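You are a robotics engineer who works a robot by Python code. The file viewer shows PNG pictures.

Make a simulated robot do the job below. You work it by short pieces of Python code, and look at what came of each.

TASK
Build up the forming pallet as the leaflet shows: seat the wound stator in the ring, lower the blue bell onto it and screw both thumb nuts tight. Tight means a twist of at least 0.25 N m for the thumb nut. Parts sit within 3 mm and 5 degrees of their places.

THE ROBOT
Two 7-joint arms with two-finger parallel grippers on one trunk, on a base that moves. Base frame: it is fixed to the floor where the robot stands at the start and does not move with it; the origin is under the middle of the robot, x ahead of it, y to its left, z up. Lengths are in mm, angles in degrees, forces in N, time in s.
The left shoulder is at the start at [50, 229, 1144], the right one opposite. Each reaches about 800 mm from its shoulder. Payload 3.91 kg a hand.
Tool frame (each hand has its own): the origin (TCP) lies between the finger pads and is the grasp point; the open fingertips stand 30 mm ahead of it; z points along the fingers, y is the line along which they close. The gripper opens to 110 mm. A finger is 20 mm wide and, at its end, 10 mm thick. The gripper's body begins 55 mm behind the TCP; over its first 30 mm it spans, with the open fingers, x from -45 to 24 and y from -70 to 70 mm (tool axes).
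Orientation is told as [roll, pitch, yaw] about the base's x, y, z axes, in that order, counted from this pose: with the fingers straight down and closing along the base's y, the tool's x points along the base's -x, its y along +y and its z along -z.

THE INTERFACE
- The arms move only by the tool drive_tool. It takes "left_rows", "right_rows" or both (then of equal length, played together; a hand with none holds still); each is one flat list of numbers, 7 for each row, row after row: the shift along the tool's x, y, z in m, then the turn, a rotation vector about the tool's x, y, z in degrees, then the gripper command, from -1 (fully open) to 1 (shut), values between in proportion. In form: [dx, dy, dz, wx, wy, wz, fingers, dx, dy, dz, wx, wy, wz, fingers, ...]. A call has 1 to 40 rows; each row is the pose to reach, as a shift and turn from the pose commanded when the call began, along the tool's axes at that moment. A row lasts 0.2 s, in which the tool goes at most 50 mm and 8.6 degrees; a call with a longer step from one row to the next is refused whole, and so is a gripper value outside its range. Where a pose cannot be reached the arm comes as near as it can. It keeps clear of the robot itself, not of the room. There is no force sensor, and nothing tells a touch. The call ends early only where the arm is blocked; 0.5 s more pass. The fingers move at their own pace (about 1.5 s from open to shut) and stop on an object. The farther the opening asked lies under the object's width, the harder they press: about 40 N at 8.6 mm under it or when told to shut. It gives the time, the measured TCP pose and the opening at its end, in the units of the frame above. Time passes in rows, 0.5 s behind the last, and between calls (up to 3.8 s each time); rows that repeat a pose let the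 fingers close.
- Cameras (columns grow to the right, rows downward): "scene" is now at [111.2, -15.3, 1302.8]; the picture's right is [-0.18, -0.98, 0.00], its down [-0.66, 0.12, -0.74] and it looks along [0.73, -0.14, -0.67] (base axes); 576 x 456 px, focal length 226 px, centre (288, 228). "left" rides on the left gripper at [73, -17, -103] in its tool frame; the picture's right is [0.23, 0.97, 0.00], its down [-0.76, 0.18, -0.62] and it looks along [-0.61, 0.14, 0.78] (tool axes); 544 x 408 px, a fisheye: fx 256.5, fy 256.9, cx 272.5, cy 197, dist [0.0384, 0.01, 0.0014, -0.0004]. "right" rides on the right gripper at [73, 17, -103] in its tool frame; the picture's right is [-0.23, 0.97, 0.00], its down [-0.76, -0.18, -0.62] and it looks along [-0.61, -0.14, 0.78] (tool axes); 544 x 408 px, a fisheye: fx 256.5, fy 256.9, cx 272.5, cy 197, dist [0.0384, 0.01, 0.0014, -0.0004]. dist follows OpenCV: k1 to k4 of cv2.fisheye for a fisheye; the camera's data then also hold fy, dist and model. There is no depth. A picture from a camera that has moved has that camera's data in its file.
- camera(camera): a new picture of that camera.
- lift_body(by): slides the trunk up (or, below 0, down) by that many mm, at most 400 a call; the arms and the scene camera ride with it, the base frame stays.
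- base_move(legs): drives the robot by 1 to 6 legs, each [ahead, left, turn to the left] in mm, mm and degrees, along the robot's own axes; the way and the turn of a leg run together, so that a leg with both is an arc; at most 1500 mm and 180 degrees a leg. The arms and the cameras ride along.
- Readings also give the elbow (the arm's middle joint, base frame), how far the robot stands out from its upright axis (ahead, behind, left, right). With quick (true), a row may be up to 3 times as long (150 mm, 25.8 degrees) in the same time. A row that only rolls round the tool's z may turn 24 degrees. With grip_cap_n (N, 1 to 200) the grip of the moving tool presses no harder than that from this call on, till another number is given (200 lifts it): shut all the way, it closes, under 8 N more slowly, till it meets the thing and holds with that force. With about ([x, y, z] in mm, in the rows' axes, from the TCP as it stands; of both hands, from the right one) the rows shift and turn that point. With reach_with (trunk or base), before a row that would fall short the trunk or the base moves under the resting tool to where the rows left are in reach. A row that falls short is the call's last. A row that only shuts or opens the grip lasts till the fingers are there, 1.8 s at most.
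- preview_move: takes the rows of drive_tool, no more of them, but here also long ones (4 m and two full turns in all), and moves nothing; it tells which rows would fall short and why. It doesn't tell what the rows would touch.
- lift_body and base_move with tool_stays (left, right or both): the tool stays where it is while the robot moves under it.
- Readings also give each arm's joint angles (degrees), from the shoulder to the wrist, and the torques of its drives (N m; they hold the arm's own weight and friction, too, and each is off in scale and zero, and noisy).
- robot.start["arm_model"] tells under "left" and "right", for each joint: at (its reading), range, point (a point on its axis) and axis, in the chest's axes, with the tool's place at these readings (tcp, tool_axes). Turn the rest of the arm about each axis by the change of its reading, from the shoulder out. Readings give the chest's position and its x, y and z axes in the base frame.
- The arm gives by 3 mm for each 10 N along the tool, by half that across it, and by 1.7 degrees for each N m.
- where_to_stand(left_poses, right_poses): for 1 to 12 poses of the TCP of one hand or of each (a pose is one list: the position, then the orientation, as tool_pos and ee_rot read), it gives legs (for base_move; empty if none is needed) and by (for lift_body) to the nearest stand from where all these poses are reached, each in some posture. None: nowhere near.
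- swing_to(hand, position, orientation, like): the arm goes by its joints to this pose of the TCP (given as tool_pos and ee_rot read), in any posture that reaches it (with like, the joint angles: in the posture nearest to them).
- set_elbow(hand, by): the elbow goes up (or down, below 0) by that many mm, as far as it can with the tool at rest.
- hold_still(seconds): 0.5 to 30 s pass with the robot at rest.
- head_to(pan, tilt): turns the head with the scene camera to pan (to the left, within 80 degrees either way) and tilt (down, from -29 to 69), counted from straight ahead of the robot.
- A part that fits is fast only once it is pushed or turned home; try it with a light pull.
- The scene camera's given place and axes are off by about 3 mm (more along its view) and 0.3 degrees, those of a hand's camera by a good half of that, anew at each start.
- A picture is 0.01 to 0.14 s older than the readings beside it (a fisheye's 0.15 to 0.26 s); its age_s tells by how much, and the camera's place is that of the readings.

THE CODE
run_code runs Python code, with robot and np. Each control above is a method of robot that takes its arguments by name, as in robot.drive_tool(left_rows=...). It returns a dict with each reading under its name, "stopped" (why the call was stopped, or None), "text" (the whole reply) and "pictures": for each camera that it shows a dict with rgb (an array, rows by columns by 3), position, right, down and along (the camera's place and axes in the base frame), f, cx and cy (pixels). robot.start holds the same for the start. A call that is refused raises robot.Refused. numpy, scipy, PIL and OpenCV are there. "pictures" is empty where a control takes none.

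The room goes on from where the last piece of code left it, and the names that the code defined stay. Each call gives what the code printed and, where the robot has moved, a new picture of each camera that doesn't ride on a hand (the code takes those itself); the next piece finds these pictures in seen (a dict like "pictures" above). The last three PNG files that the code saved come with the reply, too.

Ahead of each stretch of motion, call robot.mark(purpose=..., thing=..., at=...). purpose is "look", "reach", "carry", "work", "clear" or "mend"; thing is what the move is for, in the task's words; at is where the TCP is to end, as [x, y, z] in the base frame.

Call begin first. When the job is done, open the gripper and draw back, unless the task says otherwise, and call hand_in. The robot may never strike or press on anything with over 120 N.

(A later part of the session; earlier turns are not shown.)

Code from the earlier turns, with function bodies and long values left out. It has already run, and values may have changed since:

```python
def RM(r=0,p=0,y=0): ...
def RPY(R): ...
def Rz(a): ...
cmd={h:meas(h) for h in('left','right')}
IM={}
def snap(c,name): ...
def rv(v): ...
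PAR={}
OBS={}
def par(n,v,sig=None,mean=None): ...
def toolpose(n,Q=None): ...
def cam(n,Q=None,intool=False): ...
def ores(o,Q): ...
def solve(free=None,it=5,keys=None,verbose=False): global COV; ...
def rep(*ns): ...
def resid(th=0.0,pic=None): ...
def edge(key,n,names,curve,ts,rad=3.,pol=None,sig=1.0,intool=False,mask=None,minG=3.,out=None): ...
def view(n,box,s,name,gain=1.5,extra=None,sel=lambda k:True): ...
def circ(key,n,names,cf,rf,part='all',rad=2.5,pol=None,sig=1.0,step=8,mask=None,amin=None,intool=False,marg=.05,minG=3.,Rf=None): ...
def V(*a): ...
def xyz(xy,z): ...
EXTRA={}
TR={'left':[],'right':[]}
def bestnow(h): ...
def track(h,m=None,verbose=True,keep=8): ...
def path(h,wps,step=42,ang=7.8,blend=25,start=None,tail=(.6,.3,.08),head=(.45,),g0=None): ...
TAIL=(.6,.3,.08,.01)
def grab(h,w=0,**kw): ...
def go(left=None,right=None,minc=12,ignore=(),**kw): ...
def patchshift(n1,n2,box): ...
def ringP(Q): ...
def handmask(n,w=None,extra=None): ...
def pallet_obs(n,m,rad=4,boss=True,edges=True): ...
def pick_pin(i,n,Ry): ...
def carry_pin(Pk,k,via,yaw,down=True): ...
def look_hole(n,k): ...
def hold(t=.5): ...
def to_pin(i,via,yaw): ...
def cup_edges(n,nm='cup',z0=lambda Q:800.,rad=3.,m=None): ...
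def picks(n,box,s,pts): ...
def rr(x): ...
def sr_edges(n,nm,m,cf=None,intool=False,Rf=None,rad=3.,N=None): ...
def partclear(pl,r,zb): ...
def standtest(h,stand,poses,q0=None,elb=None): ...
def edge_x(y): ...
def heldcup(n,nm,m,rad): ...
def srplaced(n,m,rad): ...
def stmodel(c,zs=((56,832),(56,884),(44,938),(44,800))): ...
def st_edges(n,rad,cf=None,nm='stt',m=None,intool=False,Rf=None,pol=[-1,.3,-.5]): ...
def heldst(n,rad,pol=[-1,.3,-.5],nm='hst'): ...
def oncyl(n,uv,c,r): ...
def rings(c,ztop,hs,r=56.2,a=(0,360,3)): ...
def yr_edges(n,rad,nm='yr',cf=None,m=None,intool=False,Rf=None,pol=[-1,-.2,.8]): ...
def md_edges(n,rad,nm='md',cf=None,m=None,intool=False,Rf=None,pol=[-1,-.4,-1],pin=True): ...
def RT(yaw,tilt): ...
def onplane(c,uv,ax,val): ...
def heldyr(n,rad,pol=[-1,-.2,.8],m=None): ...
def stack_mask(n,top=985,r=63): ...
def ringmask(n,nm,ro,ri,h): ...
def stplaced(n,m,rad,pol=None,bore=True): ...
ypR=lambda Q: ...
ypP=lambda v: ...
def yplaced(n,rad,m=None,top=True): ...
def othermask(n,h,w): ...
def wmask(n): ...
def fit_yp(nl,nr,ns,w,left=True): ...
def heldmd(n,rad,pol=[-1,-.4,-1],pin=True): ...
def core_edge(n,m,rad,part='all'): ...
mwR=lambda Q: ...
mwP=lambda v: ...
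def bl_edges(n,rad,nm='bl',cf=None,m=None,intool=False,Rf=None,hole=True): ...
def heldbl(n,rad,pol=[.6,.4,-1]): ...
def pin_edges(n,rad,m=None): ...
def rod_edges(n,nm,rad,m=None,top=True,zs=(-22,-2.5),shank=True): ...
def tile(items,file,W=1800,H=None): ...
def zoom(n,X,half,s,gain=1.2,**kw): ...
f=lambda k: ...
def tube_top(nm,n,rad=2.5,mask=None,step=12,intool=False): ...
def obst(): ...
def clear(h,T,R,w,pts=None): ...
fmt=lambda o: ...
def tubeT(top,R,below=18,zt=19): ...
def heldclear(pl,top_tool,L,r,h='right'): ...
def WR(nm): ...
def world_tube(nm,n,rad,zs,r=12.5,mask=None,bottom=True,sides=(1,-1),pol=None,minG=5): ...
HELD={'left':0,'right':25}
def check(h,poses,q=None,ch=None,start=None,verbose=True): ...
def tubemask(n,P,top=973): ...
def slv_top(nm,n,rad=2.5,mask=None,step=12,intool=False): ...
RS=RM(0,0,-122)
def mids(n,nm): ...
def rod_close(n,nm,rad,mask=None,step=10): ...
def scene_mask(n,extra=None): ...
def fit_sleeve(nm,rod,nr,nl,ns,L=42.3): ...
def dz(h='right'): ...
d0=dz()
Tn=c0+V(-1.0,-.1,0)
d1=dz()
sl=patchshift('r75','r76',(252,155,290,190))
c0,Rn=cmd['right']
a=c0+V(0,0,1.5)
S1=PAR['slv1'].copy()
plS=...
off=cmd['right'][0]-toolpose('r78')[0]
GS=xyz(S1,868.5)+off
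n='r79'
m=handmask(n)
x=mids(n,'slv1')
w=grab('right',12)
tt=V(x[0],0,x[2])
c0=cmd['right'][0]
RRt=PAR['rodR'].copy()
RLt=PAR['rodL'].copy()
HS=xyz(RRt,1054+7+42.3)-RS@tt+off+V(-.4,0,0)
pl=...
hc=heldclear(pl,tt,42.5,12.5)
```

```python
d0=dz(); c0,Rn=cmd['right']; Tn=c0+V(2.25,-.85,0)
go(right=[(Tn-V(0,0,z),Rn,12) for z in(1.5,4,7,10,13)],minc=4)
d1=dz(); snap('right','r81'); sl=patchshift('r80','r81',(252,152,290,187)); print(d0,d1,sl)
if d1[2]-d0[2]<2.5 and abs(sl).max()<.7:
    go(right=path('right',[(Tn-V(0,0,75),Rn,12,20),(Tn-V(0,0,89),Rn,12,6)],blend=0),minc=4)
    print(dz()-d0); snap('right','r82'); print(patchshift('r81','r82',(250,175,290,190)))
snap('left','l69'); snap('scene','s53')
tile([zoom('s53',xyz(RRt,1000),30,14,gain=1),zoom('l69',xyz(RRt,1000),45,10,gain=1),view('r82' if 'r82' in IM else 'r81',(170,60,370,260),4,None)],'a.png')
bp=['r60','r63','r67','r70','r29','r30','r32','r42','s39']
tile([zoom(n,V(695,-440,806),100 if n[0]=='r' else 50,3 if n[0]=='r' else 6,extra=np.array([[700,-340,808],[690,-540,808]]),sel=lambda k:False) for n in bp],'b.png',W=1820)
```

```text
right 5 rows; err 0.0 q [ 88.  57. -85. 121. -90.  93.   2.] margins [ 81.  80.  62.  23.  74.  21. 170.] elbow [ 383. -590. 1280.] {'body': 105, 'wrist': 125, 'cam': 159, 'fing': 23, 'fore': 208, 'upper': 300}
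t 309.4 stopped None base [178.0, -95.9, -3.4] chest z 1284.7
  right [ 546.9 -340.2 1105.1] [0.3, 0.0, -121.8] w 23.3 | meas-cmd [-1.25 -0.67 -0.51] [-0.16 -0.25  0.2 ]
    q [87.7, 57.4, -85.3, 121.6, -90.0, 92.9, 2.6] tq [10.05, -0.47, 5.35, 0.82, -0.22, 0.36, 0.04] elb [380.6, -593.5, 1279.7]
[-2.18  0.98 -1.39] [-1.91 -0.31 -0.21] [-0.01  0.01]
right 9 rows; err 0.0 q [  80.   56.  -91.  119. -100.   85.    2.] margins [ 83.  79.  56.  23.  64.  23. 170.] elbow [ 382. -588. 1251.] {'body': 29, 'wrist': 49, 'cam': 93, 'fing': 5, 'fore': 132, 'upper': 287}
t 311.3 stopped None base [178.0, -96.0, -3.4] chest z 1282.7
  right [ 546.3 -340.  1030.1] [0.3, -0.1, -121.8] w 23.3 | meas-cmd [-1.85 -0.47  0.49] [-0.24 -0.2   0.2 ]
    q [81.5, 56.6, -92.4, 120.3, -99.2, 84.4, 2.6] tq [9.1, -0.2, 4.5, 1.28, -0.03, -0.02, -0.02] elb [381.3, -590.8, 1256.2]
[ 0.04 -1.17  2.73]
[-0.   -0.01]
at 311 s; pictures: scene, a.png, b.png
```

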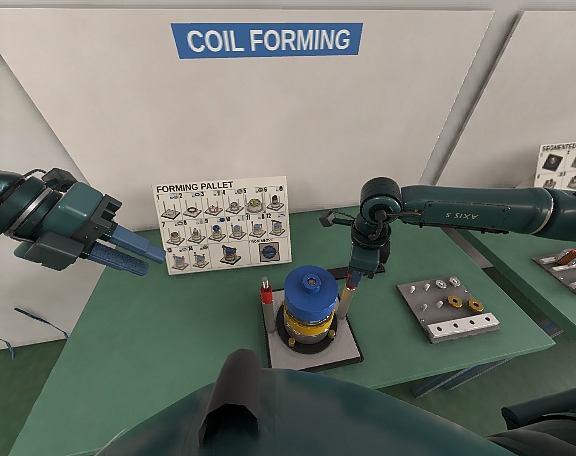

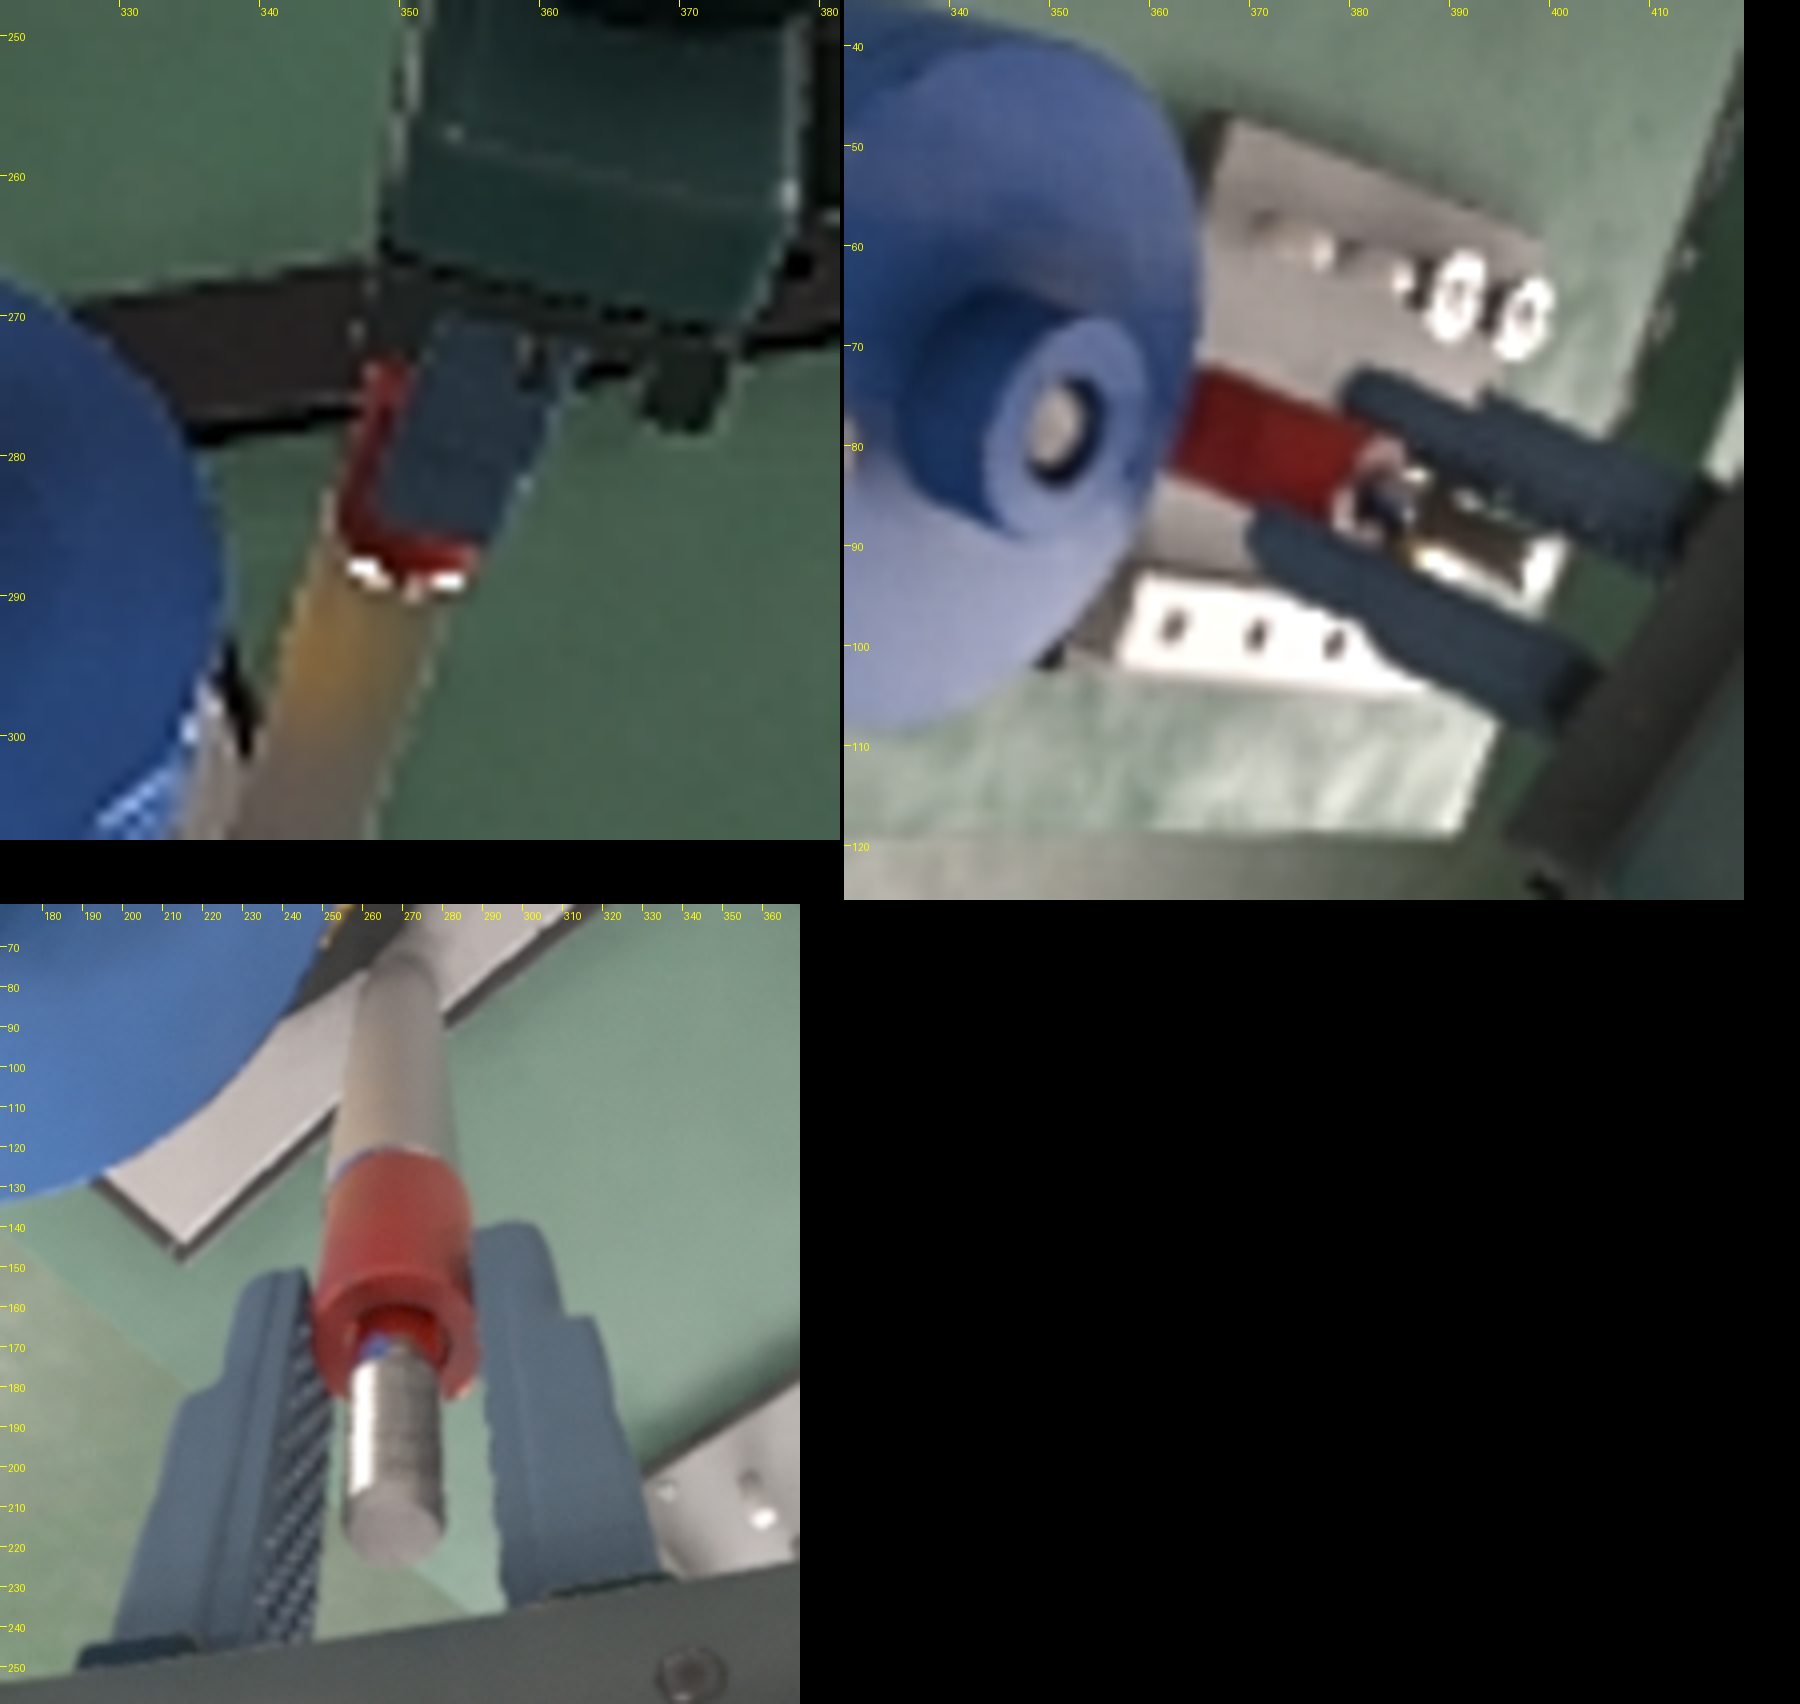

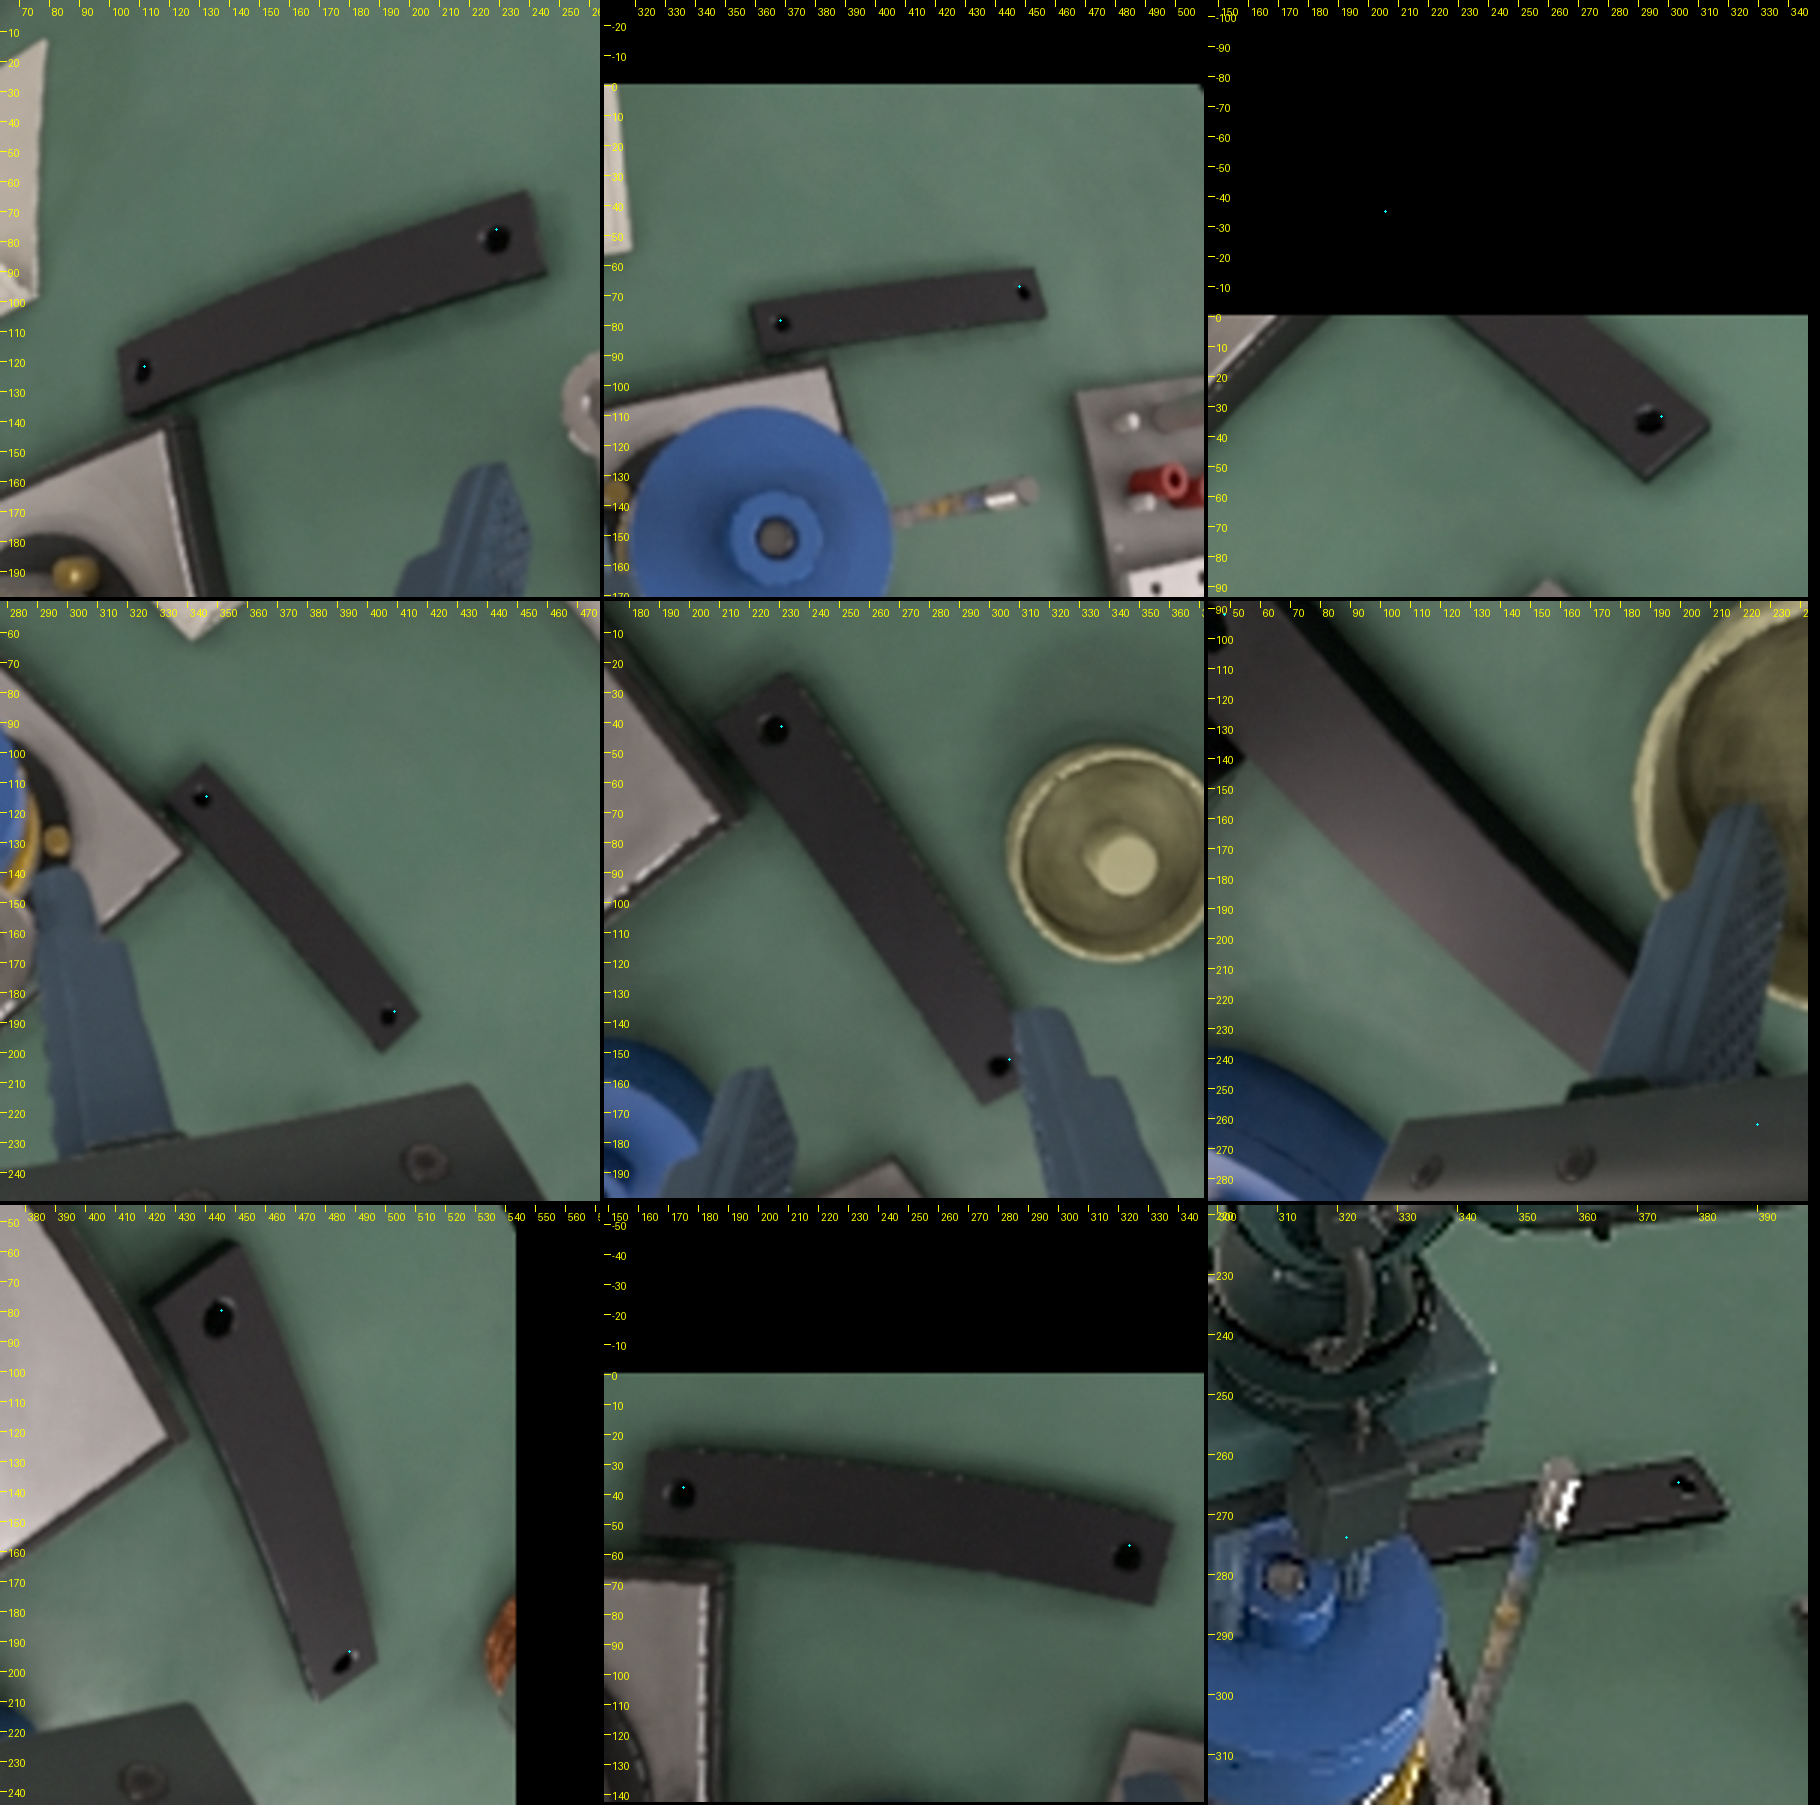

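```python
par('bar',[697,-440,800,0,0,-3.3],[5,5,.3,1e-6,1e-6,3]); par('brs',[115,20,9,100,7],[4,2,3,1,1.5])
def BR(nm): return lambda Q:rv([Q[nm][3],Q[nm][4],0])@Rz(Q[nm][5])
def bar_obs(nm,n,rad,mask=None,intool=False,Rf=None,holes=True,inner=False,hrad=None):
    Rf=Rf or BR(nm); c=cam(n,intool=intool); v=Rf(PAR).T@(c['position']-PAR[nm][:3]); N=[nm,'brs']
    W=lambda Q,X:Q[nm][:3]+np.atleast_2d(X)@Rf(Q).T
    for s in(1,-1):
        vis=s*v[0]>PAR['brs'][1]
        for lev in ([0,1] if vis and inner else [0 if vis else 1]):
            edge((nm,'L',s,lev),n,N,lambda Q,c,t,s=s,lev=lev:W(Q,np.c_[0*t+s*Q['brs'][1],t,0*t+lev*Q['brs'][2]]),np.arange(-108,109,6),rad,pol=[1,1.3,1] if not(vis and lev) else [-1,-1,-1],mask=mask,minG=5,intool=intool,out=lambda Q,c,t,lev=lev:W(Q,np.c_[0*t,t,0*t+lev*Q['brs'][2]]))
        vis=s*v[1]>PAR['brs'][0]; lev=0 if vis else 1
        edge((nm,'E',s),n,N,lambda Q,c,t,s=s,lev=lev:W(Q,np.c_[t,0*t+s*Q['brs'][0],0*t+lev*Q['brs'][2]]),np.arange(-16,17,3),rad,pol=[1,1.3,1],mask=mask,minG=5,intool=intool,out=lambda Q,c,t,lev=lev:W(Q,np.c_[t,0*t,0*t+lev*Q['brs'][2]]))
        if holes: circ((nm,'h',s),n,N,lambda Q,s=s:W(Q,[0,s*Q['brs'][3],Q['brs'][2]])[0],lambda Q:Q['brs'][4],'all',hrad or rad,pol=[1,1,1],step=15,minG=4,mask=mask,intool=intool,Rf=Rf)
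bp=['r60','r63','r67','r70','r29','r30','r32','r42']
for rad in(4,2.5,2):
    for n in bp: bar_obs('bar',n,rad,handmask(n))
    solve(['bar','brs']+['n_'+n for n in bp])
rep('bar','brs')
for n in bp: print(n,[(str(k[0][1:]),round(float(np.median(ores(o,PAR))),2)) for k,o in OBS.items() if k[1]==n and k[0][0]=='bar'])
tile([zoom(n,V(695,-440,806),100,4,sel=lambda k:k[0][0]=='bar') for n in ['r60','r29','r32','r42']],'b.png',W=1820)
```

```text
bar [ 690.14 -439.58  800.07    0.      0.     -3.59] +- [0.13 0.16 0.23 0.   0.   0.07]
brs [117.63  20.17  10.42  99.93   5.94] +- [0.22 0.12 0.34 0.15 0.1 ]
r60 [("('L', 1, 1)", 0.08), ("('E', 1)", 0.16), ("('h', 1)", 0.13), ("('L', -1, 0)", 0.28), ("('E', -1)", 0.15), ("('h', -1)", -0.08)]
r63 [("('L', 1, 1)", -0.01), ("('E', 1)", -0.81), ("('h', 1)", 0.32), ("('L', -1, 0)", -0.13), ("('E', -1)", 0.12), ("('h', -1)", 0.32)]
r67 [("('E', -1)", 0.09), ("('h', -1)", -0.02), ("('L', 1, 1)", 0.36), ("('L', -1, 0)", -0.01)]
r70 [("('L', 1, 1)", -0.03), ("('E', 1)", -0.49), ("('h', 1)", 0.38), ("('L', -1, 0)", -0.13), ("('E', -1)", 0.11), ("('h', -1)", 0.17)]
r29 [("('L', 1, 0)", -2.26), ("('E', 1)", -1.71), ("('h', 1)", -0.19), ("('E', -1)", 0.0), ("('h', -1)", 0.05), ("('L', -1, 1)", -0.01)]
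r30 [("('E', 1)", -0.23), ("('h', 1)", 0.01), ("('L', 1, 0)", 0.09), ("('L', -1, 1)", -0.28)]
r32 [("('L', 1, 1)", 0.04), ("('E', 1)", -0.14), ("('h', 1)", -0.0), ("('L', -1, 0)", 0.0), ("('h', -1)", 0.93)]
r42 [("('L', 1, 0)", -1.88), ("('E', 1)", -0.49), ("('h', 1)", -0.34), ("('E', -1)", 0.38), ("('h', -1)", -0.33), ("('L', -1, 1)", 0.09)]
at 311 s; pictures: b.png
```

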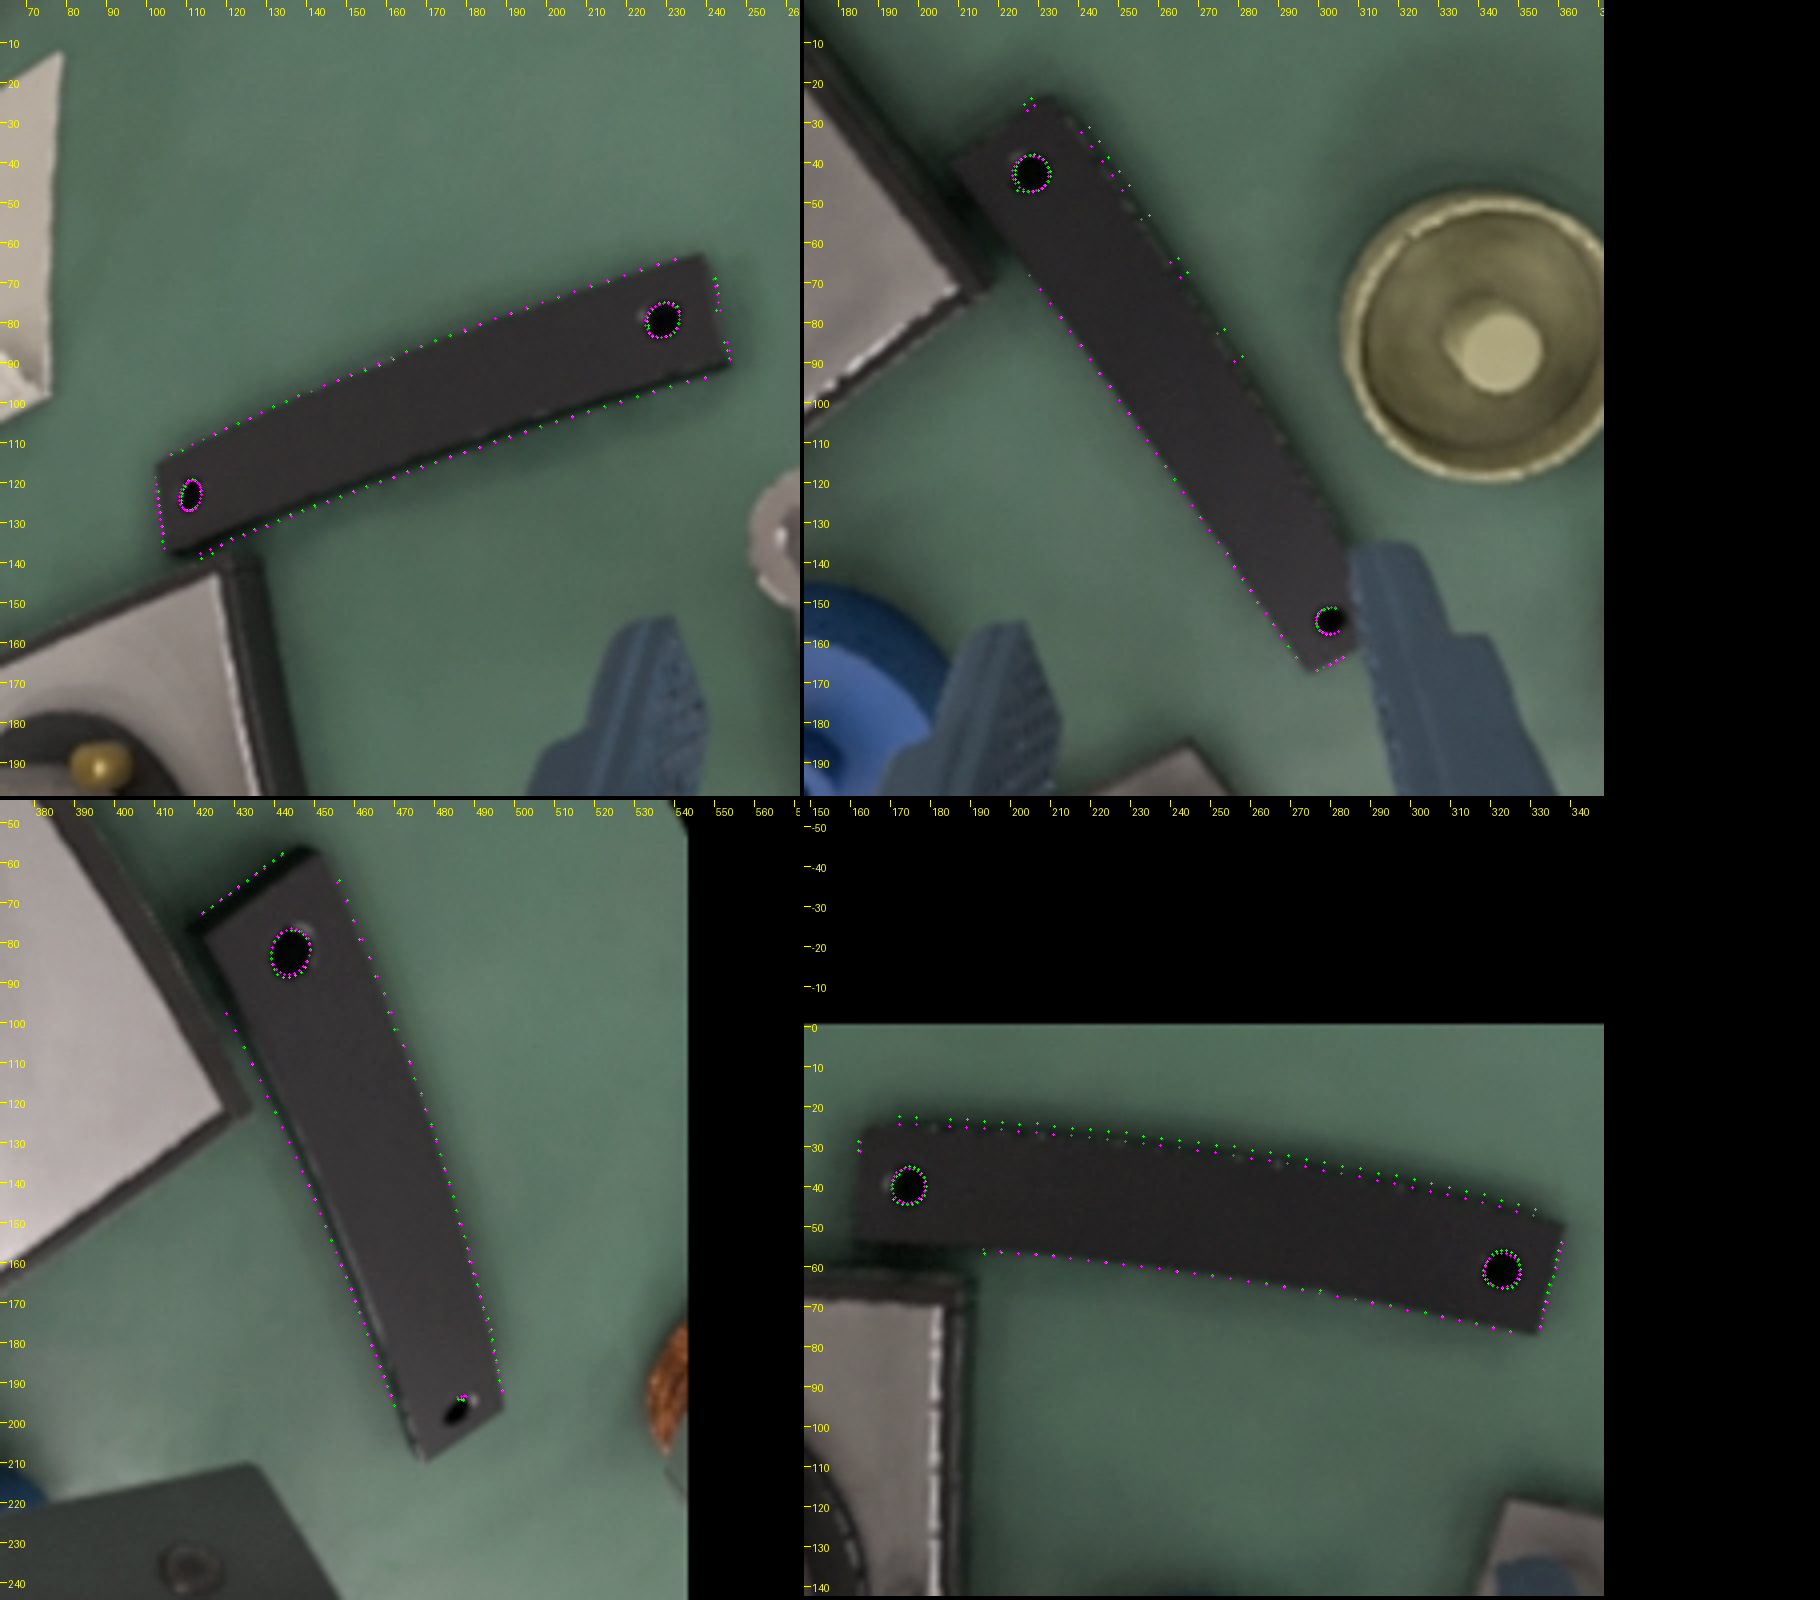

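```python
c0,Rn=cmd['right']; a=c0+V(0,0,1.6); BC=PAR['bar'][:3].copy(); RBar=RM(0,0,-90+PAR['bar'][5]); GB=xyz(BC,831.8); PB=GB+RBar@V(26,0,-40)
EXTRA['tubeR']=(RRt[0],RRt[1],833,1003,12.3); HELD['right']=0
plS=path('right',[(xyz(a,1100),Rn,35,32),(V(610,-375,1105),RM(0,0,-113),45),(V(690,-400,1000),RM(0,0,-98),56),(PB+V(0,0,35),RBar,58),(PB,RBar,58,25)],start=(a,Rn),g0=35,tail=TAIL,blend=20)
check('right',plS,start=(a,Rn)); print([min(clear('right',T,R,w).values()) for T,R,w in plS])
robot.mark(purpose='clear',thing='second red sleeve',at=[547,-338,1100])
go(right=[(a,Rn,35)],minc=2)
robot.mark(purpose='reach',thing='black bar',at=[float(v) for v in GB])
go(right=plS,minc=3)
TR['right']=[]; track('right')
n='r83'; snap('right',n); m=handmask(n)
for rad in(5,3,2):
    bar_obs('bar',n,rad,m); pallet_obs(n,scene_mask(n),rad,boss=False); solve(['n_'+n])
T,R=toolpose(n); print('in tool',mids(n,'bar'),RPY(R)); rep('n_'+n); resid(0,n)
view(n,(100,0,444,260),5,'a.png',gain=1.4); snap('left','l70'); snap('scene','s54')
```

```text
right 14 rows; err 0.0 q [ 68.  38. -95.  66. -99.  66. -59.] margins [ 81.  61.  52.  23.  65.  23. 113.] elbow [ 439. -521. 1185.] {'body': 38, 'wrist': 58, 'cam': 101, 'fing': 4, 'fore': 99, 'upper': 191}
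[8, 10, 17, 34, 53, 63, 68, 73, 73, 75, 75, 75, 75, 75]
right 1 rows; err 0.0 q [ 82.  56. -92. 120. -99.  84.   2.] margins [ 88.  79.  55.  24.  65.  31. 170.] elbow [ 384. -589. 1254.] {'body': 31, 'wrist': 51, 'cam': 94, 'fing': 4, 'fore': 134, 'upper': 288}
t 312.1 stopped None base [178.0, -96.0, -3.4] chest z 1282.5
  right [ 546.4 -339.9 1029.6] [0.3, -0.1, -121.8] w 35.3 | meas-cmd [-1.75 -0.37 -1.61] [-0.24 -0.2   0.2 ]
    q [81.5, 56.6, -92.4, 120.3, -99.2, 84.4, 2.6] tq [10.88, 0.71, 5.76, 2.05, -0.03, 0.1, -0.03] elb [381.3, -590.8, 1256.2]
right 14 rows; err 0.0 q [ 68.  38. -95.  66. -99.  66. -59.] margins [ 81.  61.  52.  23.  65.  23. 113.] elbow [ 439. -521. 1185.] {'body': 38, 'wrist': 58, 'cam': 101, 'fing': 4, 'fore': 99, 'upper': 191}
t 315.2 stopped None base [178.0, -96.0, -3.4] chest z 1285.9
  right [ 690.6 -413.   873. ] [0.5, -0.3, -93.5] w 58.0 | meas-cmd [-1.17  0.63  1.2 ] [-0.33 -0.48  0.09]
    q [66.8, 38.3, -93.3, 66.2, -100.6, 66.4, -59.3] tq [13.82, 0.97, 4.95, 1.72, -0.11, 0.03, -0.06] elb [435.8, -519.2, 1184.5]
track right [-1.32  0.66  0.81 -0.23 -0.42  0.18] resid [0. 0. 0.] [ 0.  0. -0.]
in tool [-25.26   0.72  72.8 ] [  0.45  -0.25 -93.29]
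n_r83 [ 0.05 -1.19 -0.02 -0.03 -0.01  0.12] +- [0.17 0.18 0.36 0.08 0.08 0.06]
(('bar', 'h', 1), 'r83') rms 0.89 med -0.62 n 23
(('bar', 'L', -1, 1), 'r83') rms 0.39 med -0.31 n 24
(('bringP', 'ot'), 'r83') rms 0.18 med 0.15 n 8
(('bringP', 'ob'), 'r83') rms 0.65 med 0.62 n 10
(('pal', 'e', 0), 'r83') rms 0.57 med -0.39 n 8
(('pal', 'e', 3), 'r83') rms 1.18 med 1.13 n 15
at 315 s; pictures: scene, a.png
```

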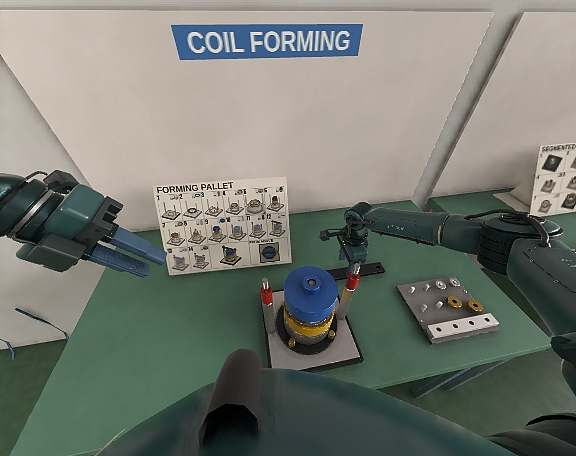

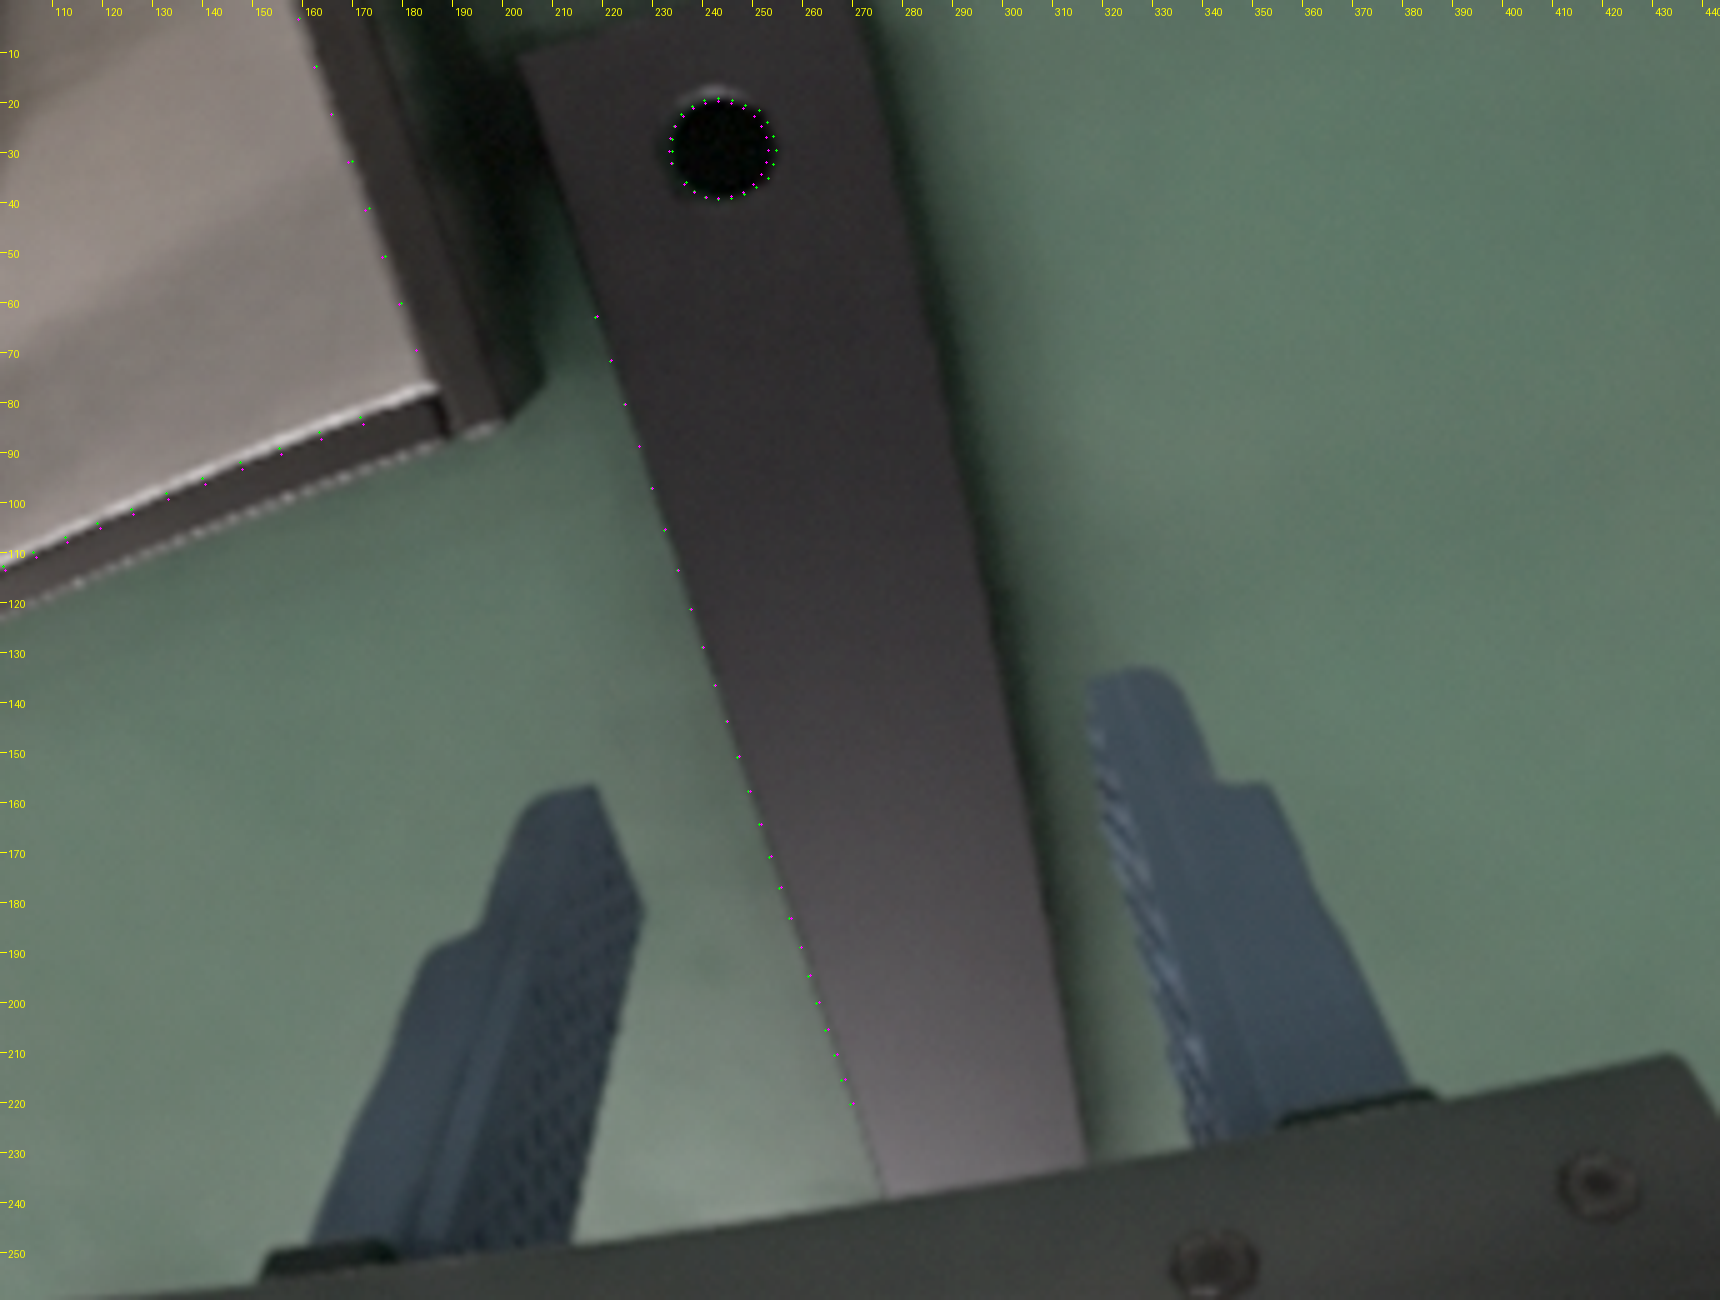

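```python
T,R=toolpose('r83'); off=cmd['right'][0]-T; Rc=RBar@R.T@cmd['right'][1]
GB=xyz(BC,831.8)+off
go(right=path('right',[(GB+V(0,0,14),Rc,54,20),(GB,Rc,50,10)],tail=TAIL,blend=10))
n='r84'; snap('right',n); m=handmask(n)
for rad in(5,3,2):
    bar_obs('bar',n,rad,m,holes=False); pallet_obs(n,scene_mask(n),rad,boss=False); solve(['n_'+n])
T,R=toolpose(n); x=mids(n,'bar'); print('in tool',x,RPY(R)); rep('n_'+n); resid(0,n)
view(n,(0,0,444,260),4,'a.png',gain=1.4)
if abs(x[1])<1.5 and abs(x[0])<2.5 and 30.3<x[2]<33.5:
    w=grab('right',26); HELD['right']=40; snap('right','r85'); view('r85',(0,0,444,260),4,'b.png',gain=1.4)
```

```text
right 7 rows; err 0.0 q [ 63.  36. -93.  57. -99.  62. -66.] margins [104.  59.  54.  55.  64.  49. 106.] elbow [ 436. -511. 1165.] {'body': 76, 'wrist': 105, 'cam': 103, 'fing': 107, 'fore': 98, 'upper': 175}
t 316.9 stopped None base [178.0, -96.0, -3.4] chest z 1286.0
  right [ 688.8 -439.7  830.6] [-0.2, 0.0, -94.0] w 50.3 | meas-cmd [-1.47 -1.12 -1.06] [-0.03  0.19 -0.29]
    q [62.6, 36.0, -92.8, 56.4, -98.8, 62.3, -66.4] tq [14.05, 1.45, 3.97, 1.42, -0.08, 0.1, 0.02] elb [435.7, -511.3, 1165.5]
in tool [ 1.22  1.19 30.67] [ -0.23   0.01 -93.84]
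n_r84 [ 0.17 -1.03 -0.08 -0.   -0.01  0.08] +- [0.19 0.2  0.38 0.08 0.08 0.07]
(('bar', 'L', -1, 1), 'r84') rms 0.44 med -0.22 n 17
(('bringP', 'ob'), 'r84') [-0.9  -0.94]
(('pal', 'e', 0), 'r84') rms 1.23 med -1.27 n 3
(('pal', 'e', 3), 'r84') rms 0.59 med 0.49 n 15
t 317.5 stopped None base [178.0, -96.0, -3.4] chest z 1286.0
  right [ 689.1 -439.6  830.7] [-0.1, 0.0, -94.0] w 39.5 | meas-cmd [-1.17 -1.02 -0.96] [-0.04  0.09 -0.29]
    q [62.6, 36.0, -92.8, 56.4, -98.8, 62.2, -66.4] tq [13.65, 1.73, 3.84, 1.27, 0.1, 0.35, -0.06] elb [435.7, -511.3, 1165.5]
at 318 s; pictures: scene, a.png, b.png
```

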